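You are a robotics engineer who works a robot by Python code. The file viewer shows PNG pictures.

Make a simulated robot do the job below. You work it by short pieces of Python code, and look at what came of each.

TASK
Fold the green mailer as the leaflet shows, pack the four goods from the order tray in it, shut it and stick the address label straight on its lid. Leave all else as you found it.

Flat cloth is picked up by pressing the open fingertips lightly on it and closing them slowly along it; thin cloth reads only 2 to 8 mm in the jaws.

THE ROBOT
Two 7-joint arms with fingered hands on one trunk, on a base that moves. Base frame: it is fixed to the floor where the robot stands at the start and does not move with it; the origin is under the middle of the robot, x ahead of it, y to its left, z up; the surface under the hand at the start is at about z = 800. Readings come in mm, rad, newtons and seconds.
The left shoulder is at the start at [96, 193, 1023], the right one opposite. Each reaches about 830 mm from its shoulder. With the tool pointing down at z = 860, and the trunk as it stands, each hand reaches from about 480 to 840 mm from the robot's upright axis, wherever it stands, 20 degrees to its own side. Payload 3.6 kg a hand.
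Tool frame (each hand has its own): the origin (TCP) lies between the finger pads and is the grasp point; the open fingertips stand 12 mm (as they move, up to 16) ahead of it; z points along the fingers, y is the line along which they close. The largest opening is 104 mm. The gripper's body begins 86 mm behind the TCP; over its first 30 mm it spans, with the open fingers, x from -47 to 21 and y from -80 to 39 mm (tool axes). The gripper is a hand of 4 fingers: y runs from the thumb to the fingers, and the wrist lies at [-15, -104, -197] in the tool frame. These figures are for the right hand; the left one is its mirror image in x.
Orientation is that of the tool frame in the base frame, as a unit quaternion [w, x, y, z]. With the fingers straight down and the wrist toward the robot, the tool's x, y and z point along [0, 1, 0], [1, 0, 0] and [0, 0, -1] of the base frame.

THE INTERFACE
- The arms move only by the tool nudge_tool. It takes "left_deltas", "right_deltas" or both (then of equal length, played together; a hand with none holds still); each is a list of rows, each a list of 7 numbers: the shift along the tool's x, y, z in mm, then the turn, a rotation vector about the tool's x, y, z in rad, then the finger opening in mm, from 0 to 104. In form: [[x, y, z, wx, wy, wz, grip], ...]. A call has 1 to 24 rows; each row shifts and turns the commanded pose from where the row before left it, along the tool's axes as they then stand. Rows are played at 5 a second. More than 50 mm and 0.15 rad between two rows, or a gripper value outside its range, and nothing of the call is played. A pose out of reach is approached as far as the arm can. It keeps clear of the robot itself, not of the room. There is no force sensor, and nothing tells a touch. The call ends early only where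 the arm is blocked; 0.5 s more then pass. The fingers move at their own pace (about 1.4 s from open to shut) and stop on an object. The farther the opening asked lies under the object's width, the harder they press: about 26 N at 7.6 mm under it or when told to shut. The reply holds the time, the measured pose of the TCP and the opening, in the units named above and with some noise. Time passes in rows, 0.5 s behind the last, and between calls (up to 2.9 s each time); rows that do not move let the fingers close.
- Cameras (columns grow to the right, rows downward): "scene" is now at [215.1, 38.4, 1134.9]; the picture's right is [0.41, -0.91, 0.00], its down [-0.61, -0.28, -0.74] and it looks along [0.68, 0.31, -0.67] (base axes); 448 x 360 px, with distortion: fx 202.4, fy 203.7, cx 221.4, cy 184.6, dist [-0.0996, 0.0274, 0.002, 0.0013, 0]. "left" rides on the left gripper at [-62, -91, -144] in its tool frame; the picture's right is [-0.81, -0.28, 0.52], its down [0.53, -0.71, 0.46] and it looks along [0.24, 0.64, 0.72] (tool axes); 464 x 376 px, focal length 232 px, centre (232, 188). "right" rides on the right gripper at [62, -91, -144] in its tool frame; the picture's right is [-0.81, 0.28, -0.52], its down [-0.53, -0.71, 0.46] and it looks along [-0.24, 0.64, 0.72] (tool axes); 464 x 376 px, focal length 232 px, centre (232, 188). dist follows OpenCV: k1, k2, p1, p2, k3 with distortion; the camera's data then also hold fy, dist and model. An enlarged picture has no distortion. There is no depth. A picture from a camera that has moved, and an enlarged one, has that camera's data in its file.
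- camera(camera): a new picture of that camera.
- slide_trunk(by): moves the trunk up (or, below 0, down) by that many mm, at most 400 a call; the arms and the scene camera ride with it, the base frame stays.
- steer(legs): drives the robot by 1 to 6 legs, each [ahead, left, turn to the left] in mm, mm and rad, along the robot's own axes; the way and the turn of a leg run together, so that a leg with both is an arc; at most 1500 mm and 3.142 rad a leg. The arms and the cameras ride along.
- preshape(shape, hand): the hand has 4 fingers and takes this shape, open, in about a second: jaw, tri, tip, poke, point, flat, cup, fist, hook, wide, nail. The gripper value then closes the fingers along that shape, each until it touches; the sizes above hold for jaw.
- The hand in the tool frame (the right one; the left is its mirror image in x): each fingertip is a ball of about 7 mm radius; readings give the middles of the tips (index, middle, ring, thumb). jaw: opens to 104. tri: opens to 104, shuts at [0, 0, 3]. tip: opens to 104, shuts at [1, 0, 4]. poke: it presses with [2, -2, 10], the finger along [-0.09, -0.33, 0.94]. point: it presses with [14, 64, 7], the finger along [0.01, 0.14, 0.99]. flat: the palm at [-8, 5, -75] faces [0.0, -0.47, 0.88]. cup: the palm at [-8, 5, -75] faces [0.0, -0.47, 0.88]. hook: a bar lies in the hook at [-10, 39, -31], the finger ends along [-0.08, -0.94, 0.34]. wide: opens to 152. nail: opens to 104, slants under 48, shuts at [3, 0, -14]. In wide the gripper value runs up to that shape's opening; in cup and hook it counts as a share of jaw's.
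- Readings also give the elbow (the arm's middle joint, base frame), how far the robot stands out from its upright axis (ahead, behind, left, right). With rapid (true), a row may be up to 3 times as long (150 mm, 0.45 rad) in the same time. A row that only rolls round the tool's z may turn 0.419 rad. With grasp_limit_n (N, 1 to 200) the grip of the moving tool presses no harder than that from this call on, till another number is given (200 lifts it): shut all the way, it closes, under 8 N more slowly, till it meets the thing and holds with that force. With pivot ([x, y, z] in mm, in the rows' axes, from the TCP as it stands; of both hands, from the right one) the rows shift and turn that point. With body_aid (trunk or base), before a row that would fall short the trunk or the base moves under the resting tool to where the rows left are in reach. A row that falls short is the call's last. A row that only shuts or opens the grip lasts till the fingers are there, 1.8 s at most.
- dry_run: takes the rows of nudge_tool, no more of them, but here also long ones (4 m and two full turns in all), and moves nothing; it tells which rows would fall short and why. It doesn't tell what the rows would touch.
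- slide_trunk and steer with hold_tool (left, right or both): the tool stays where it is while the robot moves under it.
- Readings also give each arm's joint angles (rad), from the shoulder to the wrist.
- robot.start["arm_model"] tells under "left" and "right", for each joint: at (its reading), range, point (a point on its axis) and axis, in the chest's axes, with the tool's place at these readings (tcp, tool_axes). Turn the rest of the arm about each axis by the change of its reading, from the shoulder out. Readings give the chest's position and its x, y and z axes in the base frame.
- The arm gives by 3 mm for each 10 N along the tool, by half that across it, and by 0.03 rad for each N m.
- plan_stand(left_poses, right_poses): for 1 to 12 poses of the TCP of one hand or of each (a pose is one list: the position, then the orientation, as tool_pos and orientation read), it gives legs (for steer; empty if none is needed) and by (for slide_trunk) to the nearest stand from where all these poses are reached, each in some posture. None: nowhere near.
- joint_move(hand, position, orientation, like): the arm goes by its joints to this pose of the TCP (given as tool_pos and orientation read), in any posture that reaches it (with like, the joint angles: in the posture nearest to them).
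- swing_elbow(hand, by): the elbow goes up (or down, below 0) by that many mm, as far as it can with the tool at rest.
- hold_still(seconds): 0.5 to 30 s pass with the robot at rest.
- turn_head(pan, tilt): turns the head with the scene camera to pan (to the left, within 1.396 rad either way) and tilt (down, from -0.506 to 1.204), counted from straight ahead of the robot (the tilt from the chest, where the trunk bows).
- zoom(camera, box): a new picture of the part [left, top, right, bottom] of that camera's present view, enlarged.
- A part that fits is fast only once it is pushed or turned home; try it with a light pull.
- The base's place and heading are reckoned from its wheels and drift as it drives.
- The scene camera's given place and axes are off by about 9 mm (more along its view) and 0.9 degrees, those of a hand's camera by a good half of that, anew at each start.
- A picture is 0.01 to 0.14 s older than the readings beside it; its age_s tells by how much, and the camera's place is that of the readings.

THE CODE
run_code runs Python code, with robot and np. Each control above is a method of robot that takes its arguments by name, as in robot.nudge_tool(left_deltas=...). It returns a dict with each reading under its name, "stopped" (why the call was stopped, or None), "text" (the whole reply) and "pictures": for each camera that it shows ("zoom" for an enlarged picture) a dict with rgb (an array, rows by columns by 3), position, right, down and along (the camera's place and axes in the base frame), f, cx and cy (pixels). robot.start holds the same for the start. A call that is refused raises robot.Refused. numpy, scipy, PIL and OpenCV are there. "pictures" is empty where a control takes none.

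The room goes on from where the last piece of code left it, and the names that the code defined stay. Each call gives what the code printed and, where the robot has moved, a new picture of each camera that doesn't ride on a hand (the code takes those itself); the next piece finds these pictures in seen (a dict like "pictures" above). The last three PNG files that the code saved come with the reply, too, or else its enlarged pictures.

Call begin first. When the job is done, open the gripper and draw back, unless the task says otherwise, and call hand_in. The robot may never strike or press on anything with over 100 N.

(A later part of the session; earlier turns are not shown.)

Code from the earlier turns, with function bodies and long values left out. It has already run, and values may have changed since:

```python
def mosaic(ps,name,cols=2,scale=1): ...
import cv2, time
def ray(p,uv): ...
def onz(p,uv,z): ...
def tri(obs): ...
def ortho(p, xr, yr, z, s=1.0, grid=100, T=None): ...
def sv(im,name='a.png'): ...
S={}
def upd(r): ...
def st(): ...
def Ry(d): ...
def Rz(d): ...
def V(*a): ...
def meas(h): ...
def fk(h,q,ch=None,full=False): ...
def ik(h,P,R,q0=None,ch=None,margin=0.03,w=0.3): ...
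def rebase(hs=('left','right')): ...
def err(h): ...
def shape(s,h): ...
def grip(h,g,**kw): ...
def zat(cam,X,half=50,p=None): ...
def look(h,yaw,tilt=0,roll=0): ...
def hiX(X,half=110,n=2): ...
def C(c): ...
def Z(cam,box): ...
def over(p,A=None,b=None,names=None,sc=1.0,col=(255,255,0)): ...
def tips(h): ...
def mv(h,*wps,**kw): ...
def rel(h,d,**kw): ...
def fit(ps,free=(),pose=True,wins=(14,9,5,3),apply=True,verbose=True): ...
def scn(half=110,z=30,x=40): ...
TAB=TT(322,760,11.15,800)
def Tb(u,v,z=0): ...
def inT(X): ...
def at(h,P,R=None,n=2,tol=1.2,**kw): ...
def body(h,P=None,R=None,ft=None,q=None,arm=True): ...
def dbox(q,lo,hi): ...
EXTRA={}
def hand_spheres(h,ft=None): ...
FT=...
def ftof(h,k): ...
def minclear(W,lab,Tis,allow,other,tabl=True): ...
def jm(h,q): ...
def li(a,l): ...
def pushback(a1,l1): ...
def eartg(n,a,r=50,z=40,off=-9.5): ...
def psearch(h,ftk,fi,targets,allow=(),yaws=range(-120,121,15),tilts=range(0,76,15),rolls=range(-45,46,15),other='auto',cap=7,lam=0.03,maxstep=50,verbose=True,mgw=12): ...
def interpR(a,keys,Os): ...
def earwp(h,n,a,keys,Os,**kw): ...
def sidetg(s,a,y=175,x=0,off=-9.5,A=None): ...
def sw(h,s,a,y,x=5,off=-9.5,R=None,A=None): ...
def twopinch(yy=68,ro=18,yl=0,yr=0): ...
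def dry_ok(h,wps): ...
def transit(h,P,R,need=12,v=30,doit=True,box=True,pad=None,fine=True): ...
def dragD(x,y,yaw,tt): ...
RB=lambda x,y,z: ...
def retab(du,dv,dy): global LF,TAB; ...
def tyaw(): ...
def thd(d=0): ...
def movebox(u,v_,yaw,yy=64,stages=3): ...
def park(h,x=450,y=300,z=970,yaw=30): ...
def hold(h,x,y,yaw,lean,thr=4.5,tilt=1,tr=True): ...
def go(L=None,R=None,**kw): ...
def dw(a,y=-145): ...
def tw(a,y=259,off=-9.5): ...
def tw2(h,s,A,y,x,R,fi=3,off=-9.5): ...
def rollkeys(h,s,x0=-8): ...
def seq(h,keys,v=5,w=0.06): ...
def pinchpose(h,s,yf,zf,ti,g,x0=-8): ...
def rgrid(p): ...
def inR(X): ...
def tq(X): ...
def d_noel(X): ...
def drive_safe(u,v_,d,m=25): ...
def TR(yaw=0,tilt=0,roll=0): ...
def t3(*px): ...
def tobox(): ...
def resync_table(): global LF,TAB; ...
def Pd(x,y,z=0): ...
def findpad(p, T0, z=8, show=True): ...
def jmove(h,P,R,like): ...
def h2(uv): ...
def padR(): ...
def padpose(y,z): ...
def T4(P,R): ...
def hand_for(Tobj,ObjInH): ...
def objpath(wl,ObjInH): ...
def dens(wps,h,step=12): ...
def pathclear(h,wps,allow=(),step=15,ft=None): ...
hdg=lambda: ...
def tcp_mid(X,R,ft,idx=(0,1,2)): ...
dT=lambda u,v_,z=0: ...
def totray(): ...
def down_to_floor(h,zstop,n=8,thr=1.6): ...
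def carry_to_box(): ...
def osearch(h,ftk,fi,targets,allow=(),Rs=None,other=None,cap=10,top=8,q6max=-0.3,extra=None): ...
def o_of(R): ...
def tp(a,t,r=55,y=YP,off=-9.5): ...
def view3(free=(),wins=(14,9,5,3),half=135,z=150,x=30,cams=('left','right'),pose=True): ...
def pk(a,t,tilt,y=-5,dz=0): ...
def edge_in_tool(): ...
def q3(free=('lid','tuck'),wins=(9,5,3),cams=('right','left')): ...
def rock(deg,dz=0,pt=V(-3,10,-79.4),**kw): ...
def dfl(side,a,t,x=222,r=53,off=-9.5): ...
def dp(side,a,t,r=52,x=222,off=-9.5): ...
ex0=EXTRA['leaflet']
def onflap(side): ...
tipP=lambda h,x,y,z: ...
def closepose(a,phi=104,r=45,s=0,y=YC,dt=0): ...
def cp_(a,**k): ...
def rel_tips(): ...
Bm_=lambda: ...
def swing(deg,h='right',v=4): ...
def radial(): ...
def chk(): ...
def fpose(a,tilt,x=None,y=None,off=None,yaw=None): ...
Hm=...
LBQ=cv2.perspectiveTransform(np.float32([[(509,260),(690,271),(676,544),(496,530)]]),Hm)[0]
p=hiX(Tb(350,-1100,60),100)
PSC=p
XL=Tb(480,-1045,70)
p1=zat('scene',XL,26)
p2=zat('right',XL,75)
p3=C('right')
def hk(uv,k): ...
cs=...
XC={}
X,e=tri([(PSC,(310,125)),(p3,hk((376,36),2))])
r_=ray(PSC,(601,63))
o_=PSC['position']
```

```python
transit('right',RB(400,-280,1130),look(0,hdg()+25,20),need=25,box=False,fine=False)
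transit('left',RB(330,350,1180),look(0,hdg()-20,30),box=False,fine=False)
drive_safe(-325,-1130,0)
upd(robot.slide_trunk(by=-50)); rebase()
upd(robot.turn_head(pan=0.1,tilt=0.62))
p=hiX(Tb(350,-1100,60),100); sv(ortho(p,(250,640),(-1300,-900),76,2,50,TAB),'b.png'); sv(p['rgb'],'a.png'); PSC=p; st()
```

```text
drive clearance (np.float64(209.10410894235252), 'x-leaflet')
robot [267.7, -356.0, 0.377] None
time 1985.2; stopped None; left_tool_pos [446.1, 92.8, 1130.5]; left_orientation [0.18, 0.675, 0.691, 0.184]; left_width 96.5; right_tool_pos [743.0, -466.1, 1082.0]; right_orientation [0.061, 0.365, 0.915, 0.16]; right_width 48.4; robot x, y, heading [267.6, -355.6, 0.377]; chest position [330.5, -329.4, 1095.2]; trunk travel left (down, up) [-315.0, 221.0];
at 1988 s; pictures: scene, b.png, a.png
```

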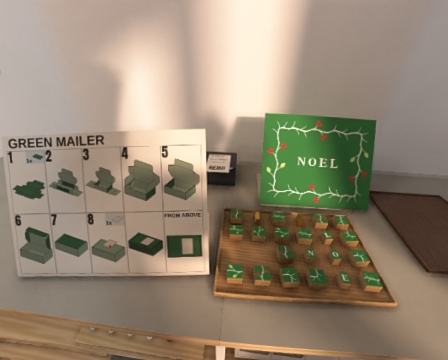

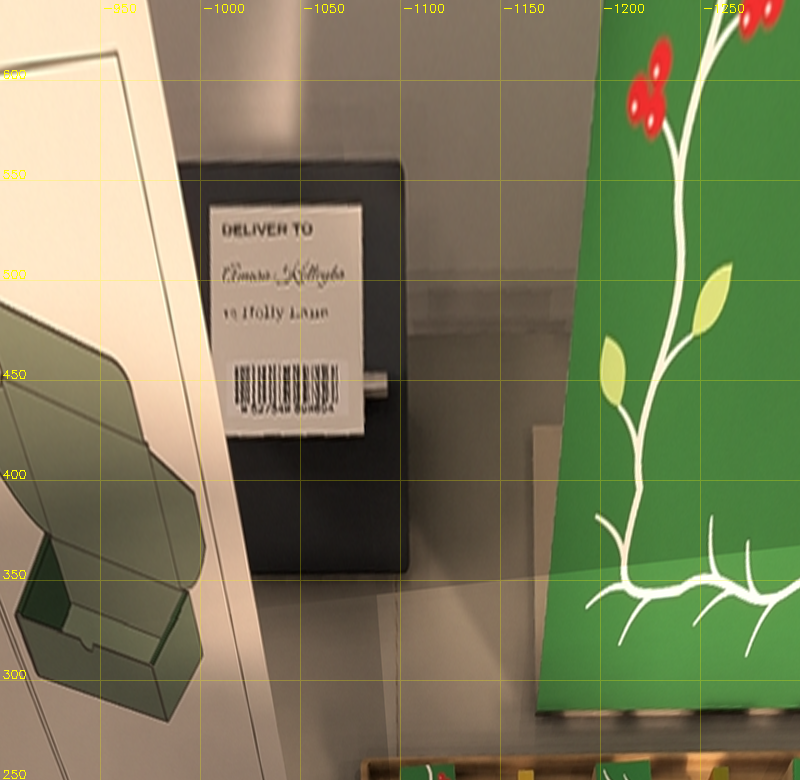

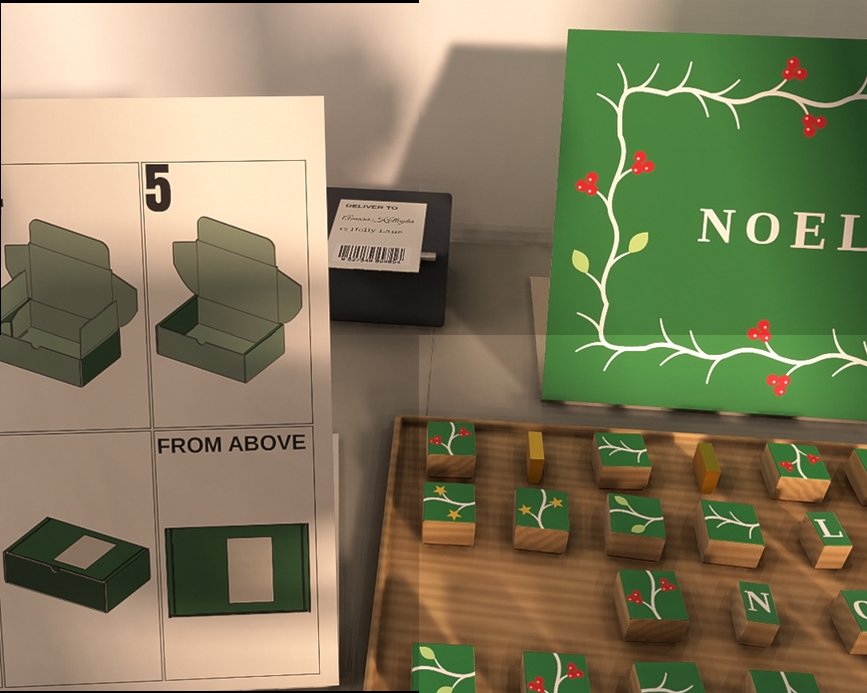

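```python
retab(0,3.5,0)
def tbox(lo,hi_): 
    def f(X):
        Ti=np.linalg.inv(TAB); return dbox(X@Ti[:3,:3].T+Ti[:3,3],lo,hi_)
    return f
def ledge(X):
    a,b=Tb(130,-1065,0),Tb(276,-1043,264); d=b-a; t=np.clip((X-a)@d/(d@d),0,1); return np.linalg.norm(X-a-t[:,None]*d,axis=1)-2
EXTRA['leaflet']=lambda X: np.minimum(ex0(X),ledge(X))
disp=tbox((455,-1107,0),(562,-986,75.5))
shape('tri','right'); grip('right',0,grasp_limit_n=6); FT['tri0']=np.array(S['right_fingertips']).tolist(); print(np.array(FT['tri0']))
grip('right',24); FT['tri24']=np.array(S['right_fingertips']).tolist(); print(np.array(FT['tri24']))
hsT=hand_spheres('right'); q0=np.array(S['right_joint angles'])
def lpose(T,psi,u=436.5,v_=-1052,z=76.3):
    R=TR(0,T)@Ry(psi); return Tb(u,v_,z)-R@V(0,0,3),R
for T in (45,52,58):
  for psi in (15,22,30,38):
    P,R=lpose(T,psi); q,e=ik('right',P,R,q0); W,lab=body('right',P,R,hsT,q)
    d={n:(round(float((f_(W[:,:3])-W[:,3]).min())),lab[(f_(W[:,:3])-W[:,3]).argmin()]) for n,f_ in list(EXTRA.items())[:3]+[('disp',disp)]}
    print(T,psi,round(e,1),q.round(2),{k:'%d %s'%v_ for k,v_ in d.items()},'wrist',inT(P+R@V(-15,-104,-197)).round())
```

```text
[[  8.7   2.9   4.3]
 [ -8.1   4.7   3.1]
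 [-24.7  -6.5 -57.4]
 [  0.7  -5.6   2.3]]
[[  8.8  18.9   4. ]
 [ -8.7  18.9   4.2]
 [-25.9  -7.3 -55.4]
 [ -0.7 -21.    2.6]]
45 15 0.0 [ 1.56  0.09 -1.05  1.17 -0.39 -0.71  1.43] {'leaflet': '8 wrist', 'noel': '34 palm', 'stamps': '23 fore', 'disp': '4 t1'} wrist [  229. -1118.   137.]
45 22 0.0 [ 1.57  0.15 -1.08  1.17 -0.36 -0.58  1.53] {'leaflet': '8 cam', 'noel': '21 palm', 'stamps': '20 fore', 'disp': '3 t1'} wrist [  236. -1141.   130.]
45 30 0.0 [ 1.38  0.02 -0.64  1.14 -0.09 -0.33  0.91] {'leaflet': '11 cam', 'noel': '8 palm', 'stamps': '-3 fore', 'disp': '2 t1'} wrist [  246. -1165.   120.]
45 38 0.0 [ 1.39  0.05 -0.62  1.08  0.4  -0.19  0.52] {'leaflet': '28 cam', 'noel': '-6 palm', 'stamps': '-9 fore', 'disp': '2 t1'} wrist [  258. -1187.   108.]
52 15 0.0 [ 1.51  0.08 -1.05  1.15 -0.66 -0.66  1.6 ] {'leaflet': '8 wrist', 'noel': '35 palm', 'stamps': '2 fore', 'disp': '6 t1'} wrist [  223. -1118.   111.]
52 22 0.0 [ 1.36  0.   -0.71  1.15 -0.65 -0.39  1.34] {'leaflet': '16 cam', 'noel': '23 palm', 'stamps': '-14 fore', 'disp': '5 t1'} wrist [  231. -1141.   105.]
52 30 0.0 [ 1.97  0.2  -1.93  1.11  2.47  0.71 -0.48] {'leaflet': '18 cam', 'noel': '9 palm', 'stamps': '11 wrist', 'disp': '5 t1'} wrist [  242. -1165.    96.]
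52 38 0.0 [ 1.35  0.01 -0.56  1.03  1.12 -0.06 -0.34] {'leaflet': '32 cam', 'noel': '-3 palm', 'stamps': '-26 fore', 'disp': '4 t1'} wrist [  256. -1187.    86.]
58 15 0.0 [ 1.41  0.02 -0.9   1.11 -0.99 -0.56  1.69] {'leaflet': '9 wrist', 'noel': '36 palm', 'stamps': '-20 fore', 'disp': '8 t1'} wrist [  221. -1118.    88.]
58 22 0.0 [ 1.46  0.1  -1.01  1.1  -1.01 -0.49  1.93] {'leaflet': '25 cam', 'noel': '24 palm', 'stamps': '-18 fore', 'disp': '7 t1'} wrist [  229. -1141.    83.]
58 30 0.0 [ 1.26 -0.12 -0.38  1.06  1.03 -0.02 -0.61] {'leaflet': '26 cam', 'noel': '10 palm', 'stamps': '-38 fore', 'disp': '7 t1'} wrist [  241. -1165.    76.]
58 38 0.0 [ 1.48  0.14 -0.97  0.97  1.26  0.26 -0.16] {'leaflet': '39 cam', 'noel': '-3 palm', 'stamps': '-25 fore', 'disp': '6 t1'} wrist [  256. -1187.    67.]
at 1996 s; pictures: scene
```

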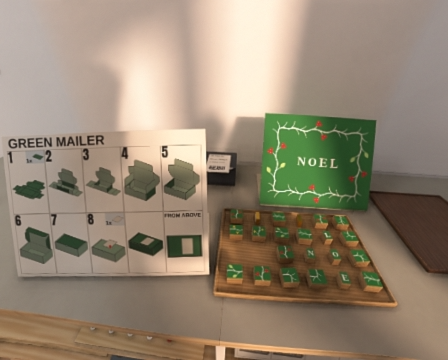

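```python
def upose(pit,psi,u=436,v_=-1052,z=76.3):
    R=TR(0,90-pit)@Rz(180)@Ry(-psi); return Tb(u,v_,z)-R@V(0,0,3),R
Tm=TAB[:3,:3]
seeds=[np.array([1.2,0.6,-0.3,1.4,2.0,-0.9,-1.9]),np.array([1.2,0.6,-0.3,1.4,2.0,-0.9,1.9]),np.array([1.5,0.5,-1,1.2,2.4,-1.2,-1.5]),np.array([1.5,0.3,-1,1.2,-0.5,1,-1.5])]
for pit in (0,10,20):
  for psi in (15,25,35):
    P,R=upose(pit,psi); best=None
    for s0 in seeds:
        q,e=ik('right',P,R,s0)
        if e<1 and q[5]<0 and (best is None or jm('right',q)>jm('right',best)): best=q
    if best is None: print(pit,psi,'none',e,q.round(2)); continue
    q=best; W,lab=body('right',P,R,hsT,q)
    d={n:(round(float((f_(W[:,:3])-W[:,3]).min())),lab[(f_(W[:,:3])-W[:,3]).argmin()]) for n,f_ in list(EXTRA.items())[:3]+[('disp',disp)]}
    print(pit,psi,(Tm.T@R[:,2]).round(2),q.round(2),{k:'%d %s'%v_ for k,v_ in d.items()},'minz',(W[:,2]-W[:,3]).min().round()-800,'wrist',inT(P+R@V(-15,-104,-197)).round())
print([round(float(EXTRA['stamps'](np.array([Tb(200,-1200,z)]))[0])) for z in (60,100)],[round(float(EXTRA['noel'](np.array([Tb(*x)]))[0])) for x in ((340,-1200,100),(400,-1140,100),(400,-1140,200))])
```

```text
0 15 [ 0.97  0.26 -0.  ] [ 1.8   0.06 -1.32  1.09  0.45 -0.95 -2.2 ] {'leaflet': '-19 wrist', 'noel': '41 cam', 'stamps': '1 palm', 'disp': '8 t0'} minz 25.0 wrist [  239. -1089.   180.]
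0 25 [ 0.91  0.42 -0.  ] [ 1.8   0.14 -1.3   1.13  0.61 -0.83 -2.43] {'leaflet': '16 wrist', 'noel': '21 cam', 'stamps': '-2 palm', 'disp': '6 t0'} minz 25.0 wrist [  248. -1123.   180.]
0 35 [ 0.82  0.57 -0.  ] [ 1.88  0.21 -1.42  1.11  0.92 -0.65 -2.67] {'leaflet': '48 palm', 'noel': '-2 cam', 'stamps': '-1 palm', 'disp': '5 t0'} minz 25.0 wrist [  264. -1154.   180.]
10 15 [ 0.95  0.26 -0.17] [ 1.88  0.02 -1.31  0.98  0.72 -1.02 -2.34] {'leaflet': '-16 wrist', 'noel': '23 cam', 'stamps': '13 palm', 'disp': '11 t0'} minz 33.0 wrist [  260. -1089.   213.]
10 25 [ 0.89  0.42 -0.16] [ 1.92  0.11 -1.38  1.02  0.94 -0.88 -2.53] {'leaflet': '19 wrist', 'noel': '3 cam', 'stamps': '10 palm', 'disp': '10 t0'} minz 33.0 wrist [  269. -1123.   211.]
10 35 [ 0.81  0.57 -0.14] [ 1.98  0.17 -1.5   0.99  1.27 -0.73 -2.82] {'leaflet': '52 wrist', 'noel': '-20 cam', 'stamps': '9 palm', 'disp': '9 t0'} minz 32.0 wrist [  284. -1154.   209.]
20 15 [ 0.91  0.26 -0.33] [ 2.04 -0.04 -1.49  0.77  1.14 -1.02 -2.46] {'leaflet': '-11 wrist', 'noel': '0 cam', 'stamps': '23 f0', 'disp': '14 t0'} minz 41.0 wrist [  286. -1089.   241.]
20 25 [ 0.85  0.42 -0.31] [ 1.99  0.03 -1.38  0.82  1.22 -0.98 -2.7 ] {'leaflet': '23 wrist', 'noel': '-19 cam', 'stamps': '23 f1', 'disp': '13 t0'} minz 40.0 wrist [  295. -1123.   238.]
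20 35 [ 0.77  0.57 -0.28] [ 1.68 -0.24 -0.2   0.78  0.39 -1.31  2.96] {'leaflet': '58 wrist', 'noel': '-41 cam', 'stamps': '21 f1', 'disp': '12 t0'} minz 39.0 wrist [  310. -1154.   233.]
[25, 65] [28, 20, 20]
at 1996 s; pictures: none, as the robot has not moved
```

```python
r_=ray(PSC,(569,29)); o_=PSC['position']
for z in (230,240,250,260): print(z,inT(o_+r_*(800+z-o_[2])/r_[2]).round(),'earlier u',round(497+(240-z)*2.9))
def noel2(X):
    Ti=np.linalg.inv(TAB); q=X@Ti[:3,:3].T+Ti[:3,3]
    nrm=V(-255,0,78); nrm/=np.linalg.norm(nrm)
    d1=np.maximum.reduce([(q-V(370,0,0))@nrm,q[:,2]-262,q[:,0]-570]); d2=q[:,1]+1176
    return np.where((d1>0)&(d2>0),np.hypot(d1,d2),np.maximum(d1,d2))
EXTRA['noel']=noel2
def rep_(P,R,q,hs=None):
    q,e=ik('right',P,R,q); W,lab=body('right',P,R,hs or hsT,q)
    d={n:(round(float((f_(W[:,:3])-W[:,3]).min())),lab[(f_(W[:,:3])-W[:,3]).argmin()]) for n,f_ in list(EXTRA.items())[:3]+[('disp',disp)]}
    print(inT(P).round(),round(e,1),q.round(2),{k:'%d %s'%v_ for k,v_ in d.items()}); return q
PIT,PSI=13,28
Pg,Rg=upose(PIT,PSI); q=np.array([1.92,0.11,-1.38,1.02,0.94,-0.88,-2.53])
WIN=[Pg,Pg+dT(-30,-4,0),Pg+dT(-45,-25,30),Pg+dT(-90,-70,90),Pg+dT(-200,-120,150)]
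for P in WIN: q=rep_(P,Rg,q)
qpre=q; print(S['right_joint angles'],inT(meas('right')[0]))
```

```text
230 [  534. -1186.   230.] earlier u 526
240 [  497. -1182.   240.] earlier u 497
250 [  461. -1178.   250.] earlier u 468
260 [  424. -1174.   260.] earlier u 439
[  433. -1053.    77.] 0.0 [ 1.93  0.11 -1.35  0.97  1.07 -0.9  -2.67] {'leaflet': '31 wrist', 'noel': '49 cam', 'stamps': '13 palm', 'disp': '10 t0'}
[  403. -1057.    77.] 0.0 [ 1.9   0.2  -1.35  1.2   0.97 -0.96 -2.53] {'leaflet': '26 wrist', 'noel': '77 cam', 'stamps': '5 f0', 'disp': '40 t0'}
[  388. -1078.   107.] 0.0 [ 1.95  0.3  -1.36  1.35  1.01 -1.01 -2.48] {'leaflet': '40 wrist', 'noel': '73 f0', 'stamps': '30 f0', 'disp': '56 t0'}
[  343. -1123.   167.] 0.0 [ 2.01  0.5  -1.3   1.66  1.08 -1.16 -2.4 ] {'leaflet': '62 palm', 'noel': '72 t0', 'stamps': '90 f0', 'disp': '124 t0'}
[  233. -1173.   227.] 0.0 [ 2.11  0.76 -1.22  2.14  1.21 -1.34 -2.19] {'leaflet': '101 t1', 'noel': '180 t0', 'stamps': '150 f0', 'disp': '257 t0'}
[1.649, 1.936, -0.564, 2.353, 1.932, -0.824, 0.175] [   77.767 -1408.6     281.9  ]
at 1996 s; pictures: none, as the robot has not moved
```

```python
Pf=Pg+dT(-260,-170,170); qf=rep_(Pf,Rg,qpre); q0=np.array(S['right_joint angles'])
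wps=[fk('right',q0+(qf-q0)*t) for t in np.linspace(0,1,13)[1:]]; wps[-1]=(Pf,Rg)
pathclear('right',wps,step=60); ok=dry_ok('right',wps); print(ok)
if ok[0]:
    mv('right',*wps,v=25,w=0.14); print(S['right_joint angles'])
    print(dry_ok('right',[(P,Rg) for P in WIN[::-1]]))
```

```text
[  173. -1223.   247.] 0.0 [ 2.09  0.97 -1.06  2.37  1.35 -1.41 -2.18] {'leaflet': '169 t1', 'noel': '243 t0', 'stamps': '170 f0', 'disp': '332 t0'}
['t3-stamps 216', 't3-stamps 211', 't3-stamps 206', 't3-stamps 202', 't3-stamps 199', 't3-stamps 195', 't3-stamps 193', 't3-stamps 191', 't3-stamps 189', 't3-stamps 187', 't0-stamps 185', 't0-stamps 183', 't0-stamps 180', 't0-stamps 177', 't0-stamps 176', 't0-stamps 174', 't0-stamps 172', 't0-stamps 170', 't0-stamps 168', 't0-stamps 167', 't0-stamps 166', 't0-stamps 165', 't0-stamps 164', 't0-stamps 163', 't0-stamps 162', 't0-stamps 162', 't0-stamps 162', 'f0-stamps 161', 'f0-stamps 160', 'f0-stamps 159', 'f0-stamps 159', 'f0-stamps 158', 'f0-stamps 158', 'f0-stamps 157', 'f0-stamps 157', 'f0-stamps 157', 'f0-stamps 157', 'f0-stamps 158', 'f0-stamps 158', 'f0-stamps 157', 'f0-stamps 157', 'f0-stamps 158', 'f0-stamps 158', 'f0-stamps 158', 'f0-stamps 159', 't1-leaflet 159']
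[ 2.08  0.97 -1.06  2.37  1.34 -1.41 -2.18]
(True, 'every row is in reach')
right [ 764.2 -258.4 1046.2] err [-0.9  0.4 -0.7] [-0.4 -0.1  0.1] w 22.2
[1.885, 0.878, -0.84, 2.367, 1.29, -1.559, -2.218]
(True, 'every row is in reach')
at 2005 s; pictures: scene
```

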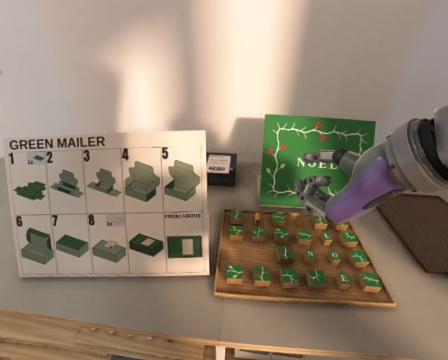

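```python
mv('right',(WIN[4],Rg),(WIN[3],Rg),v=15); print(S['right_joint angles'])
at('right',WIN[2],Rg,v=10); rep_(*meas('right'),np.array(S['right_joint angles']))
XL=Tb(450,-1047,76)
p1=zat('scene',XL,26); p2=zat('right',XL,110)
sv(cv2.resize(p1['rgb'],None,fx=2.2,fy=2.2,interpolation=cv2.INTER_CUBIC),'a.png'); sv(cv2.resize(p2['rgb'],None,fx=2.2,fy=2.2,interpolation=cv2.INTER_CUBIC),'b.png')
sv(np.hstack([ortho(p_,(400,560),(-1120,-980),76,4,20,TAB) for p_ in (p1,p2)]),'c.png')
```

```text
right [ 886.5 -105.9  965.4] err [-0.8 -1.9 -1.5] [-0.5  0.1 -0.3] w 22.2
[1.852, 0.442, -1.084, 1.662, 0.967, -1.3, -2.485]
right at [913.2 -46.6 907.5] [ 0.3 -0.8  0.6] [ 0.2 -0.1 -0.2]
[  388. -1079.   108.] 0.0 [ 1.81  0.26 -1.14  1.35  0.88 -1.12 -2.57] {'leaflet': '40 wrist', 'noel': '72 f0', 'stamps': '30 f0', 'disp': '56 t0'}
at 2017 s; pictures: scene, a.png, b.png, c.png
```

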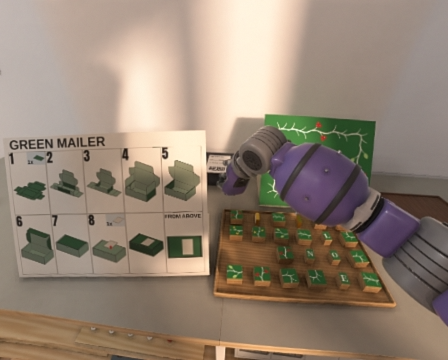

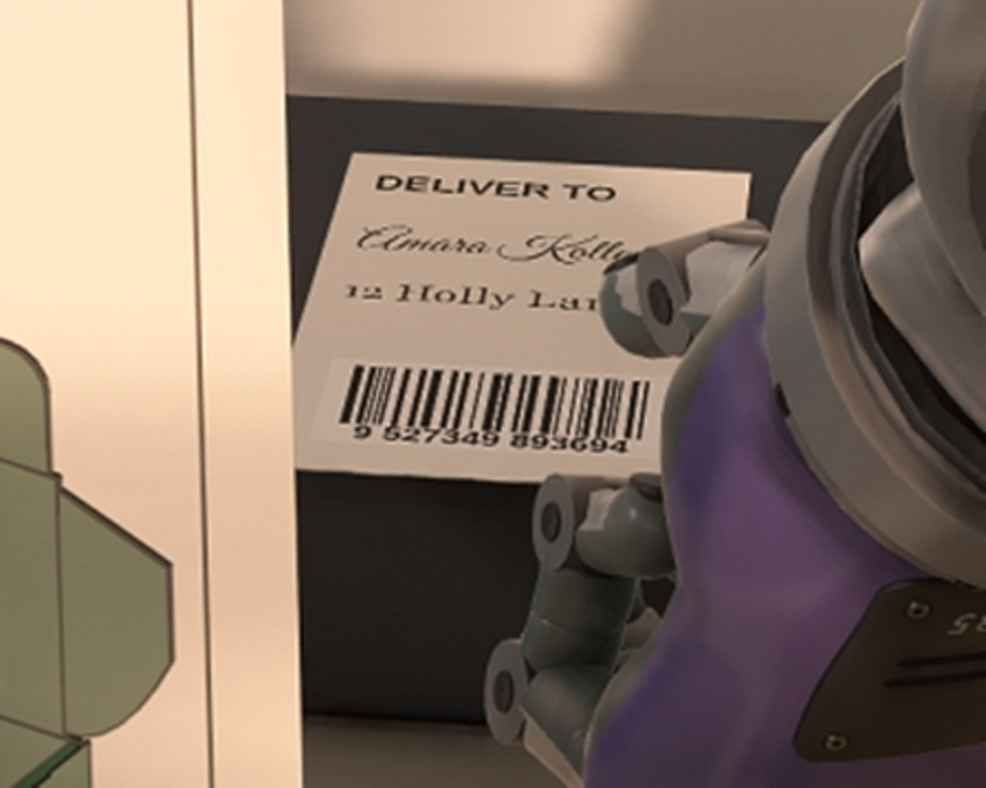

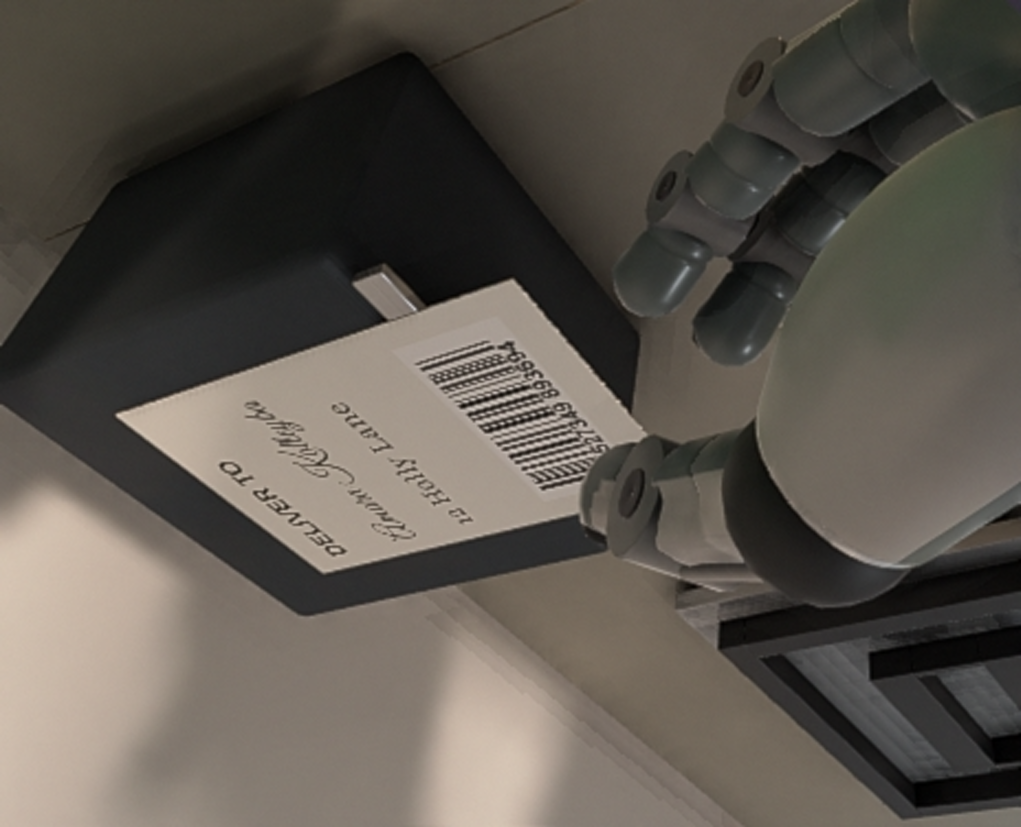

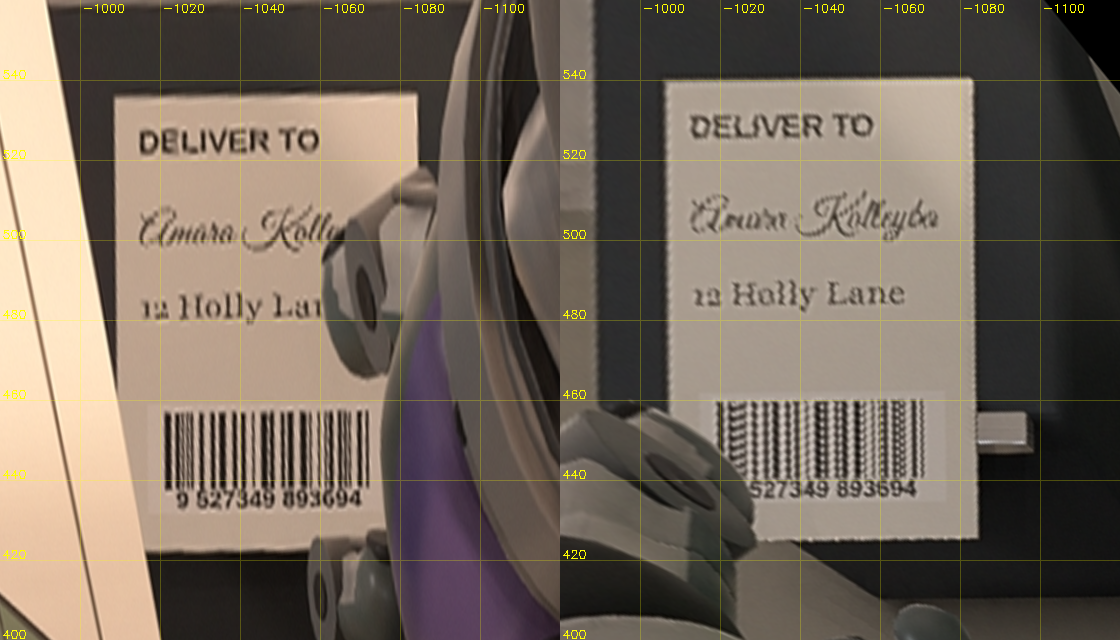

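```python
Pg,Rg=upose(PIT,PSI,u=435,v_=-1048,z=76.8)
w1=Pg+dT(-26,-4,2)
for P in (w1,Pg): rep_(P,Rg,np.array(S['right_joint angles']))
at('right',w1,Rg,v=6); print([inT(w).round(1) for w in tips('right')])
at('right',Pg,Rg,v=4); print([inT(w).round(1) for w in tips('right')],S['right_joint angles'])
p2=zat('right',Tb(440,-1047,76),90); sv(cv2.resize(p2['rgb'],None,fx=2,fy=2,interpolation=cv2.INTER_CUBIC),'b.png'); sv(ortho(C('right'),(400,560),(-1120,-980),77,4,20,TAB),'c.png')
```

```text
[  406. -1053.    79.] 0.0 [ 1.84  0.16 -1.24  1.16  0.91 -1.01 -2.59] {'leaflet': '22 wrist', 'noel': '75 cam', 'stamps': '9 f0', 'disp': '37 t0'}
[  432. -1049.    77.] 0.0 [ 1.88  0.08 -1.26  0.96  1.   -0.93 -2.7 ] {'leaflet': '26 wrist', 'noel': '50 cam', 'stamps': '14 palm', 'disp': '11 t0'}
right at [920.5 -15.1 879.8] [-0.2  0.9  0.4] [-0.1 -0.3  0.1]
[array([  409.9, -1058.5,    59.7]), array([  402. , -1042.9,    61.4]), array([  348.6, -1055.8,   100.4]), array([  413.1, -1050.6,    99.8])]
right at [942.3  -1.8 877.3] [-1.1  1.  -0.1] [0.2 0.5 0.2]
[array([  434.8, -1053.8,    57.1]), array([  426.9, -1038.3,    59.1]), array([  374. , -1051.6,    98.5]), array([  438.5, -1046.3,    97.3])] [1.834, 0.059, -1.15, 0.946, 0.929, -0.976, -2.749]
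at 2028 s; pictures: scene, b.png, c.png
```

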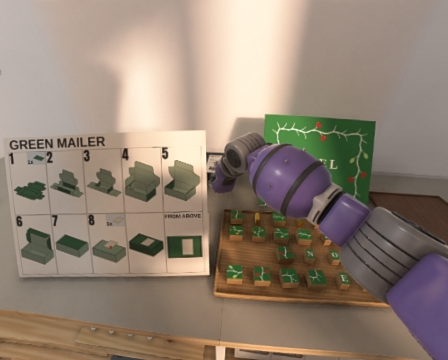

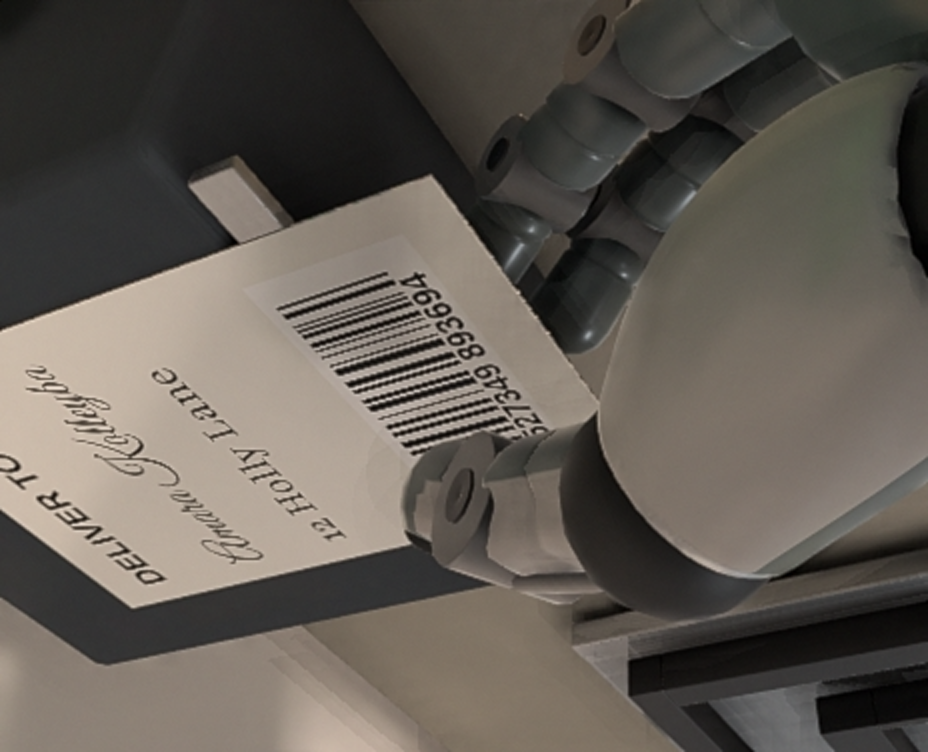

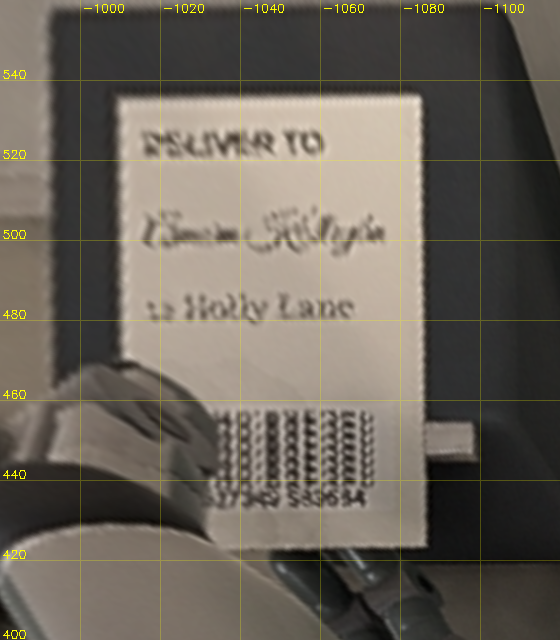

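```python
rel('right',dT(1,0,0),quiet=True)
print(grip('right',0,grasp_limit_n=7)); upd(robot.hold_still(seconds=1.0)); print(S['right_width'],[inT(w).round(1) for w in tips('right')],np.array(S['right_fingertips']),err('right'))
p2=C('right'); sv(cv2.resize(p2['rgb'],None,fx=2,fy=2,interpolation=cv2.INTER_CUBIC),'b.png')
```

```text
0.3
0.3 [array([  440.2, -1053. ,    72.6]), array([  432. , -1037.6,    73.5]), array([  368.1, -1056.5,    98.5]), array([  439. , -1045.8,    83.6])] [[  8.3   3.4   3.7]
 [ -9.1   4.5   3.8]
 [-24.7  -5.1 -65. ]
 [  0.2  -7.    3.8]] (array([-0.179,  2.07 ,  0.204]), array([0.149, 0.517, 0.214]))
at 2034 s; pictures: scene, b.png
```

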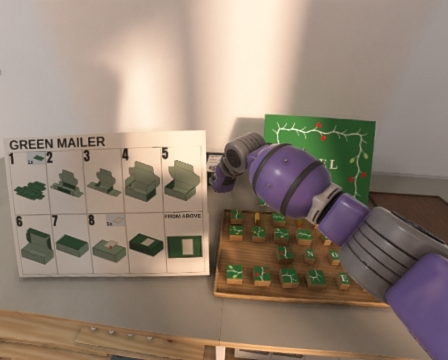

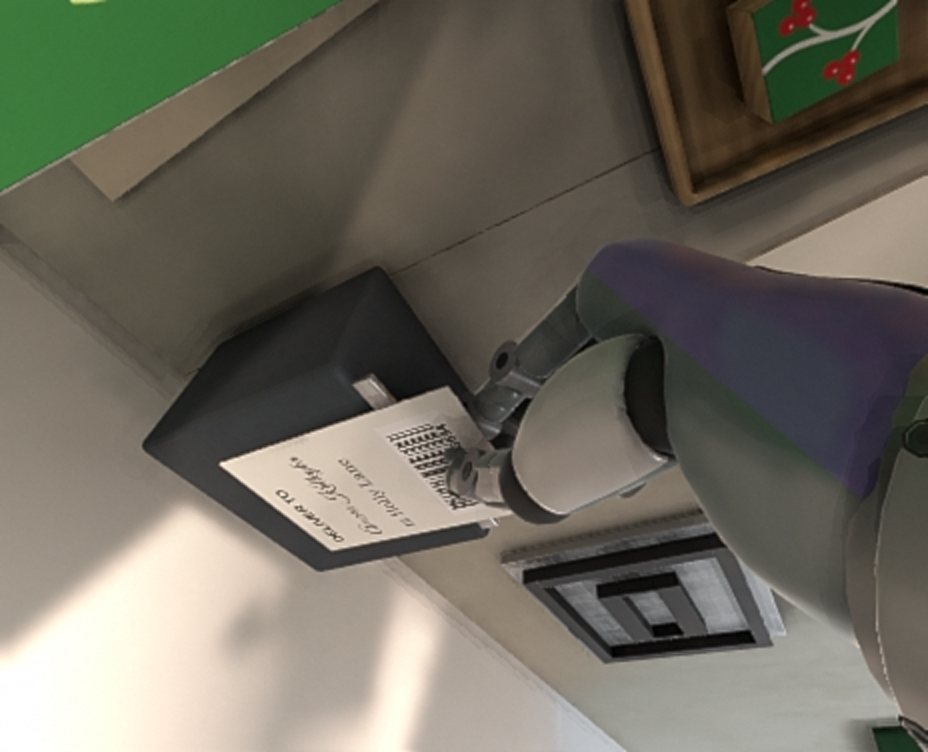

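```python
bxx=[95,160,285,314]
a=Z('right',bxx)
rel('right',dT(0,0,10),v=2,quiet=True); b=Z('right',bxx); print(err('right'),np.array(S['right_fingertips']))
mosaic([a,b],'b.png',cols=2,scale=1.8)
```

```text
(array([-0.679,  1.87 , -0.796]), array([0.149, 0.517, 0.214])) [[  8.3   3.4   3.7]
 [ -9.1   4.5   3.8]
 [-24.7  -5.1 -65. ]
 [  0.2  -7.    3.8]]
at 2038 s; pictures: scene, b.png
```

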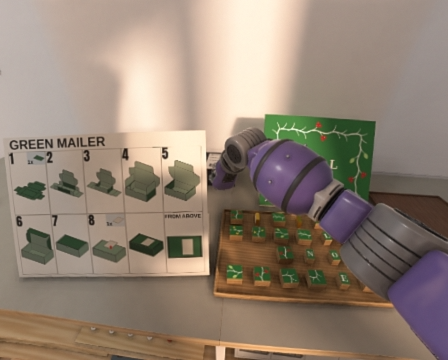

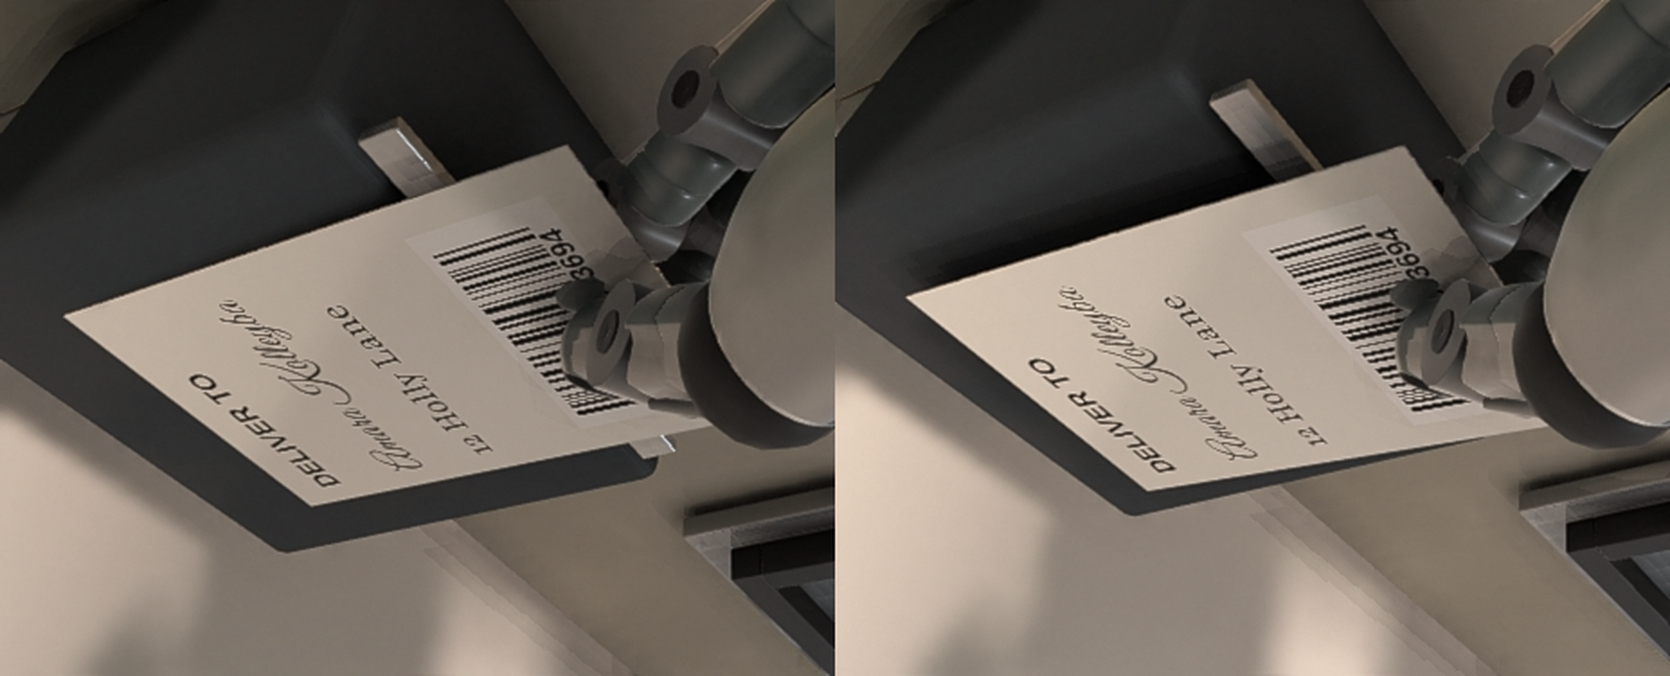

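```python
rel('right',dT(0,0,15),v=3,quiet=True); a=Z('right',bxx)
rel('right',dT(-5,-2,15),v=3,quiet=True); upd(robot.hold_still(seconds=1.5)); b=Z('right',bxx); print(err('right'),np.array(S['right_fingertips']))
mosaic([a,b],'b.png',cols=2,scale=1.8)
```

```text
(array([-0.343,  0.145, -0.996]), array([0.114, 0.436, 0.145])) [[  8.3   3.4   3.7]
 [ -9.1   4.5   3.8]
 [-24.7  -5.1 -65. ]
 [  0.2  -7.    3.8]]
at 2047 s; pictures: scene, b.png
```

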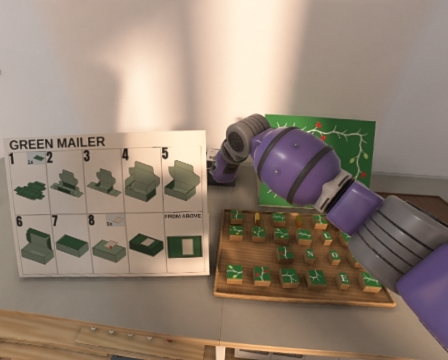

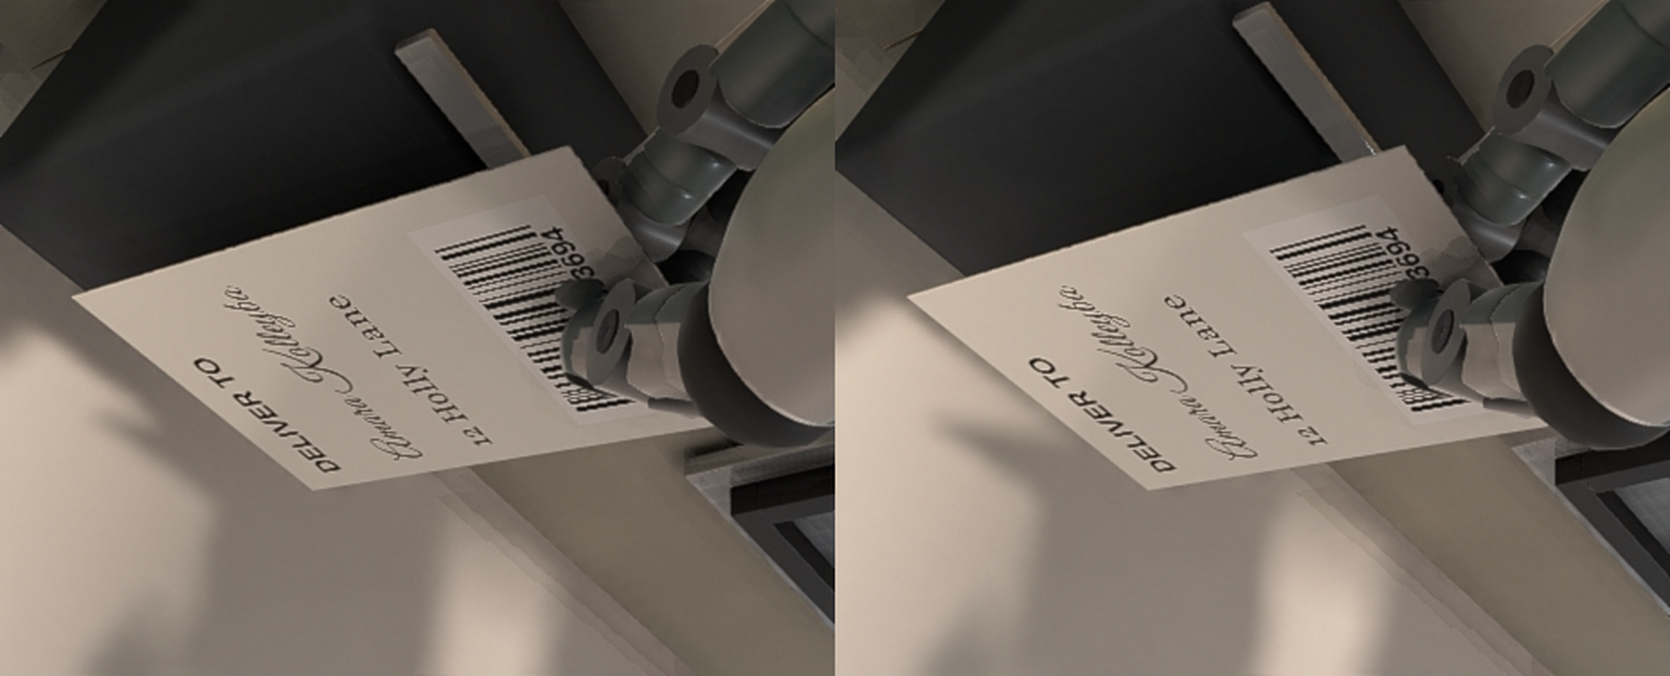

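```python
wps=[(Tb(400,-1068,135),Rg),(Tb(345,-1098,175),Rg),(Tb(235,-1150,225),Rg),(Tb(165,-1215,240),Rg)]
q=np.array(S['right_joint angles'])
for P,R in wps: q=rep_(P,R,q)
print(dry_ok('right',wps))
mv('right',*wps,v=10); print(S['right_joint angles'])
b=Z('right',bxx); p=zat('scene',meas('right')[0]+dT(45,0,-10),45); mosaic([b,p],'b.png',cols=2,scale=1.8)
```

```text
[  400. -1068.   135.] 0.0 [ 1.88  0.2  -1.14  1.26  0.93 -1.15 -2.6 ] {'leaflet': '31 wrist', 'noel': '81 f0', 'stamps': '58 f0', 'disp': '57 t0'}
[  345. -1098.   175.] 0.0 [ 1.93  0.38 -1.16  1.61  0.99 -1.27 -2.43] {'leaflet': '38 palm', 'noel': '90 t0', 'stamps': '98 f0', 'disp': '125 t0'}
[  235. -1150.   225.] 0.0 [ 2.01  0.65 -1.12  2.12  1.13 -1.43 -2.18] {'leaflet': '78 t1', 'noel': '179 t0', 'stamps': '148 f0', 'disp': '249 t0'}
[  165. -1215.   240.] 0.0 [ 2.01  0.92 -1.    2.4   1.3  -1.46 -2.14] {'leaflet': '163 t1', 'noel': '249 t0', 'stamps': '163 f0', 'disp': '333 t0'}
(True, 'every row is in reach')
right [ 753.7 -253.4 1040.3] err [-0.5  0.6  0.3] [0.1 0.5 0.2] w 0.3
[1.881, 0.862, -0.848, 2.4, 1.276, -1.559, -2.173]
at 2059 s; pictures: scene, b.png
```

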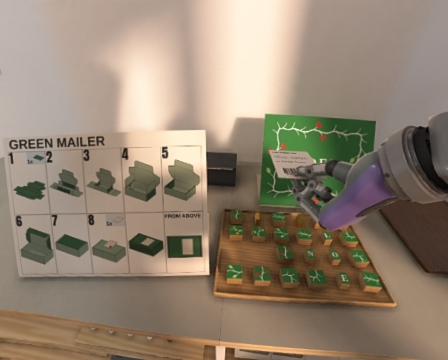

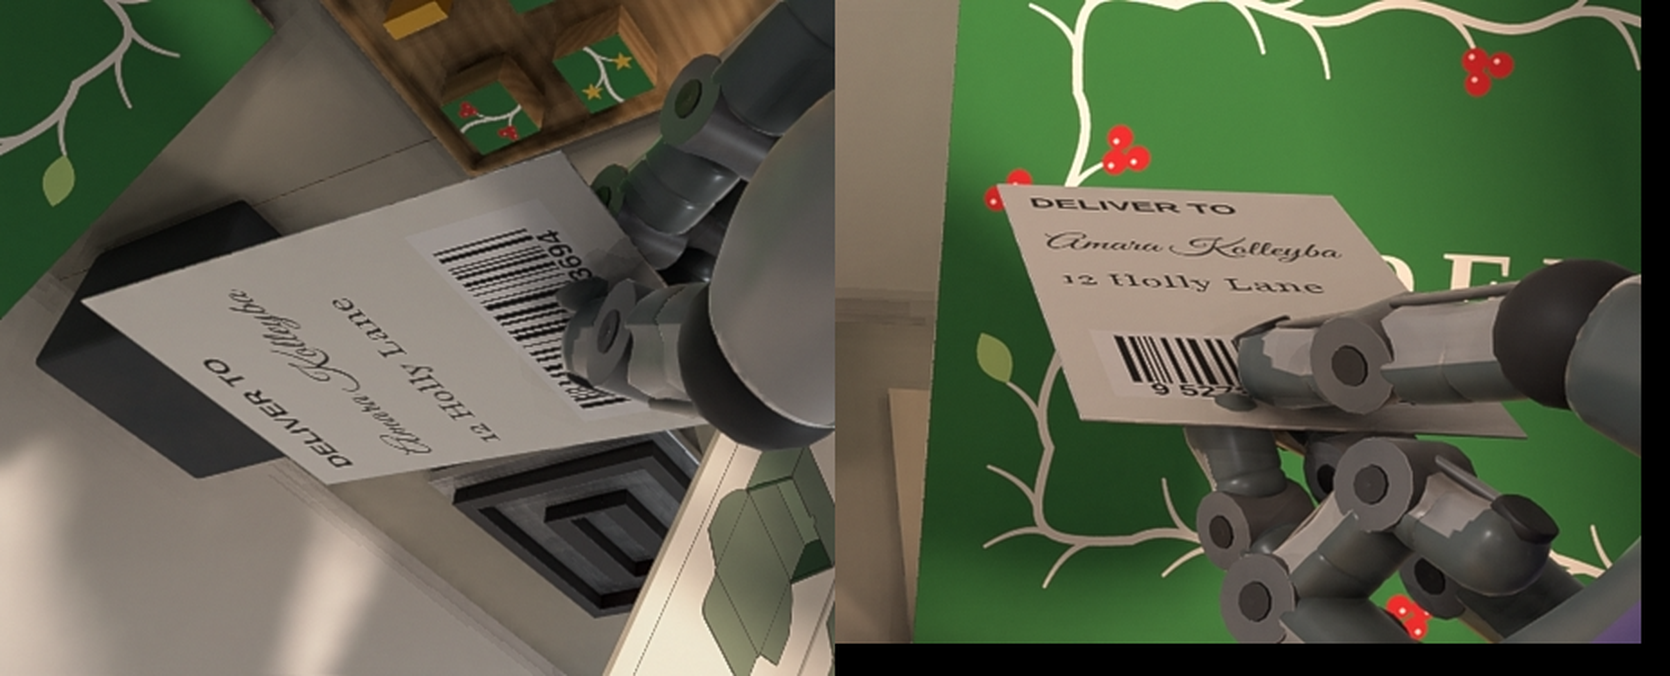

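```python
drive_safe(-590,-1130,0); a=Z('right',bxx)
drive_safe(-590,-250,0); 
drive_safe(-490,-250,5); b=Z('right',bxx)
upd(robot.turn_head(pan=0.1,tilt=0.65))
mosaic([a,b],'b.png',cols=2,scale=1.8)
p=scn(95,z=50,x=0); fit([p],[],wins=(40,30,20,14,9,5,3)); sv(over(p),'a.png'); print(S['right_width'])
```

```text
drive clearance (np.float64(155.79005825098236), 'x-leaflet')
robot [17.7, -451.7, 0.369] None
drive clearance (np.float64(238.35742859121723), 'x-leaflet')
robot [-309.0, 380.5, 0.384] None
drive clearance (np.float64(179.20147578241085), 'x-front')
robot [-204.8, 410.0, 0.46] None
{'x': 372.7, 'y': 727.7, 'yaw': 26.8} n 248 med 0.89
0.3
at 2080 s; pictures: scene, b.png, a.png
```

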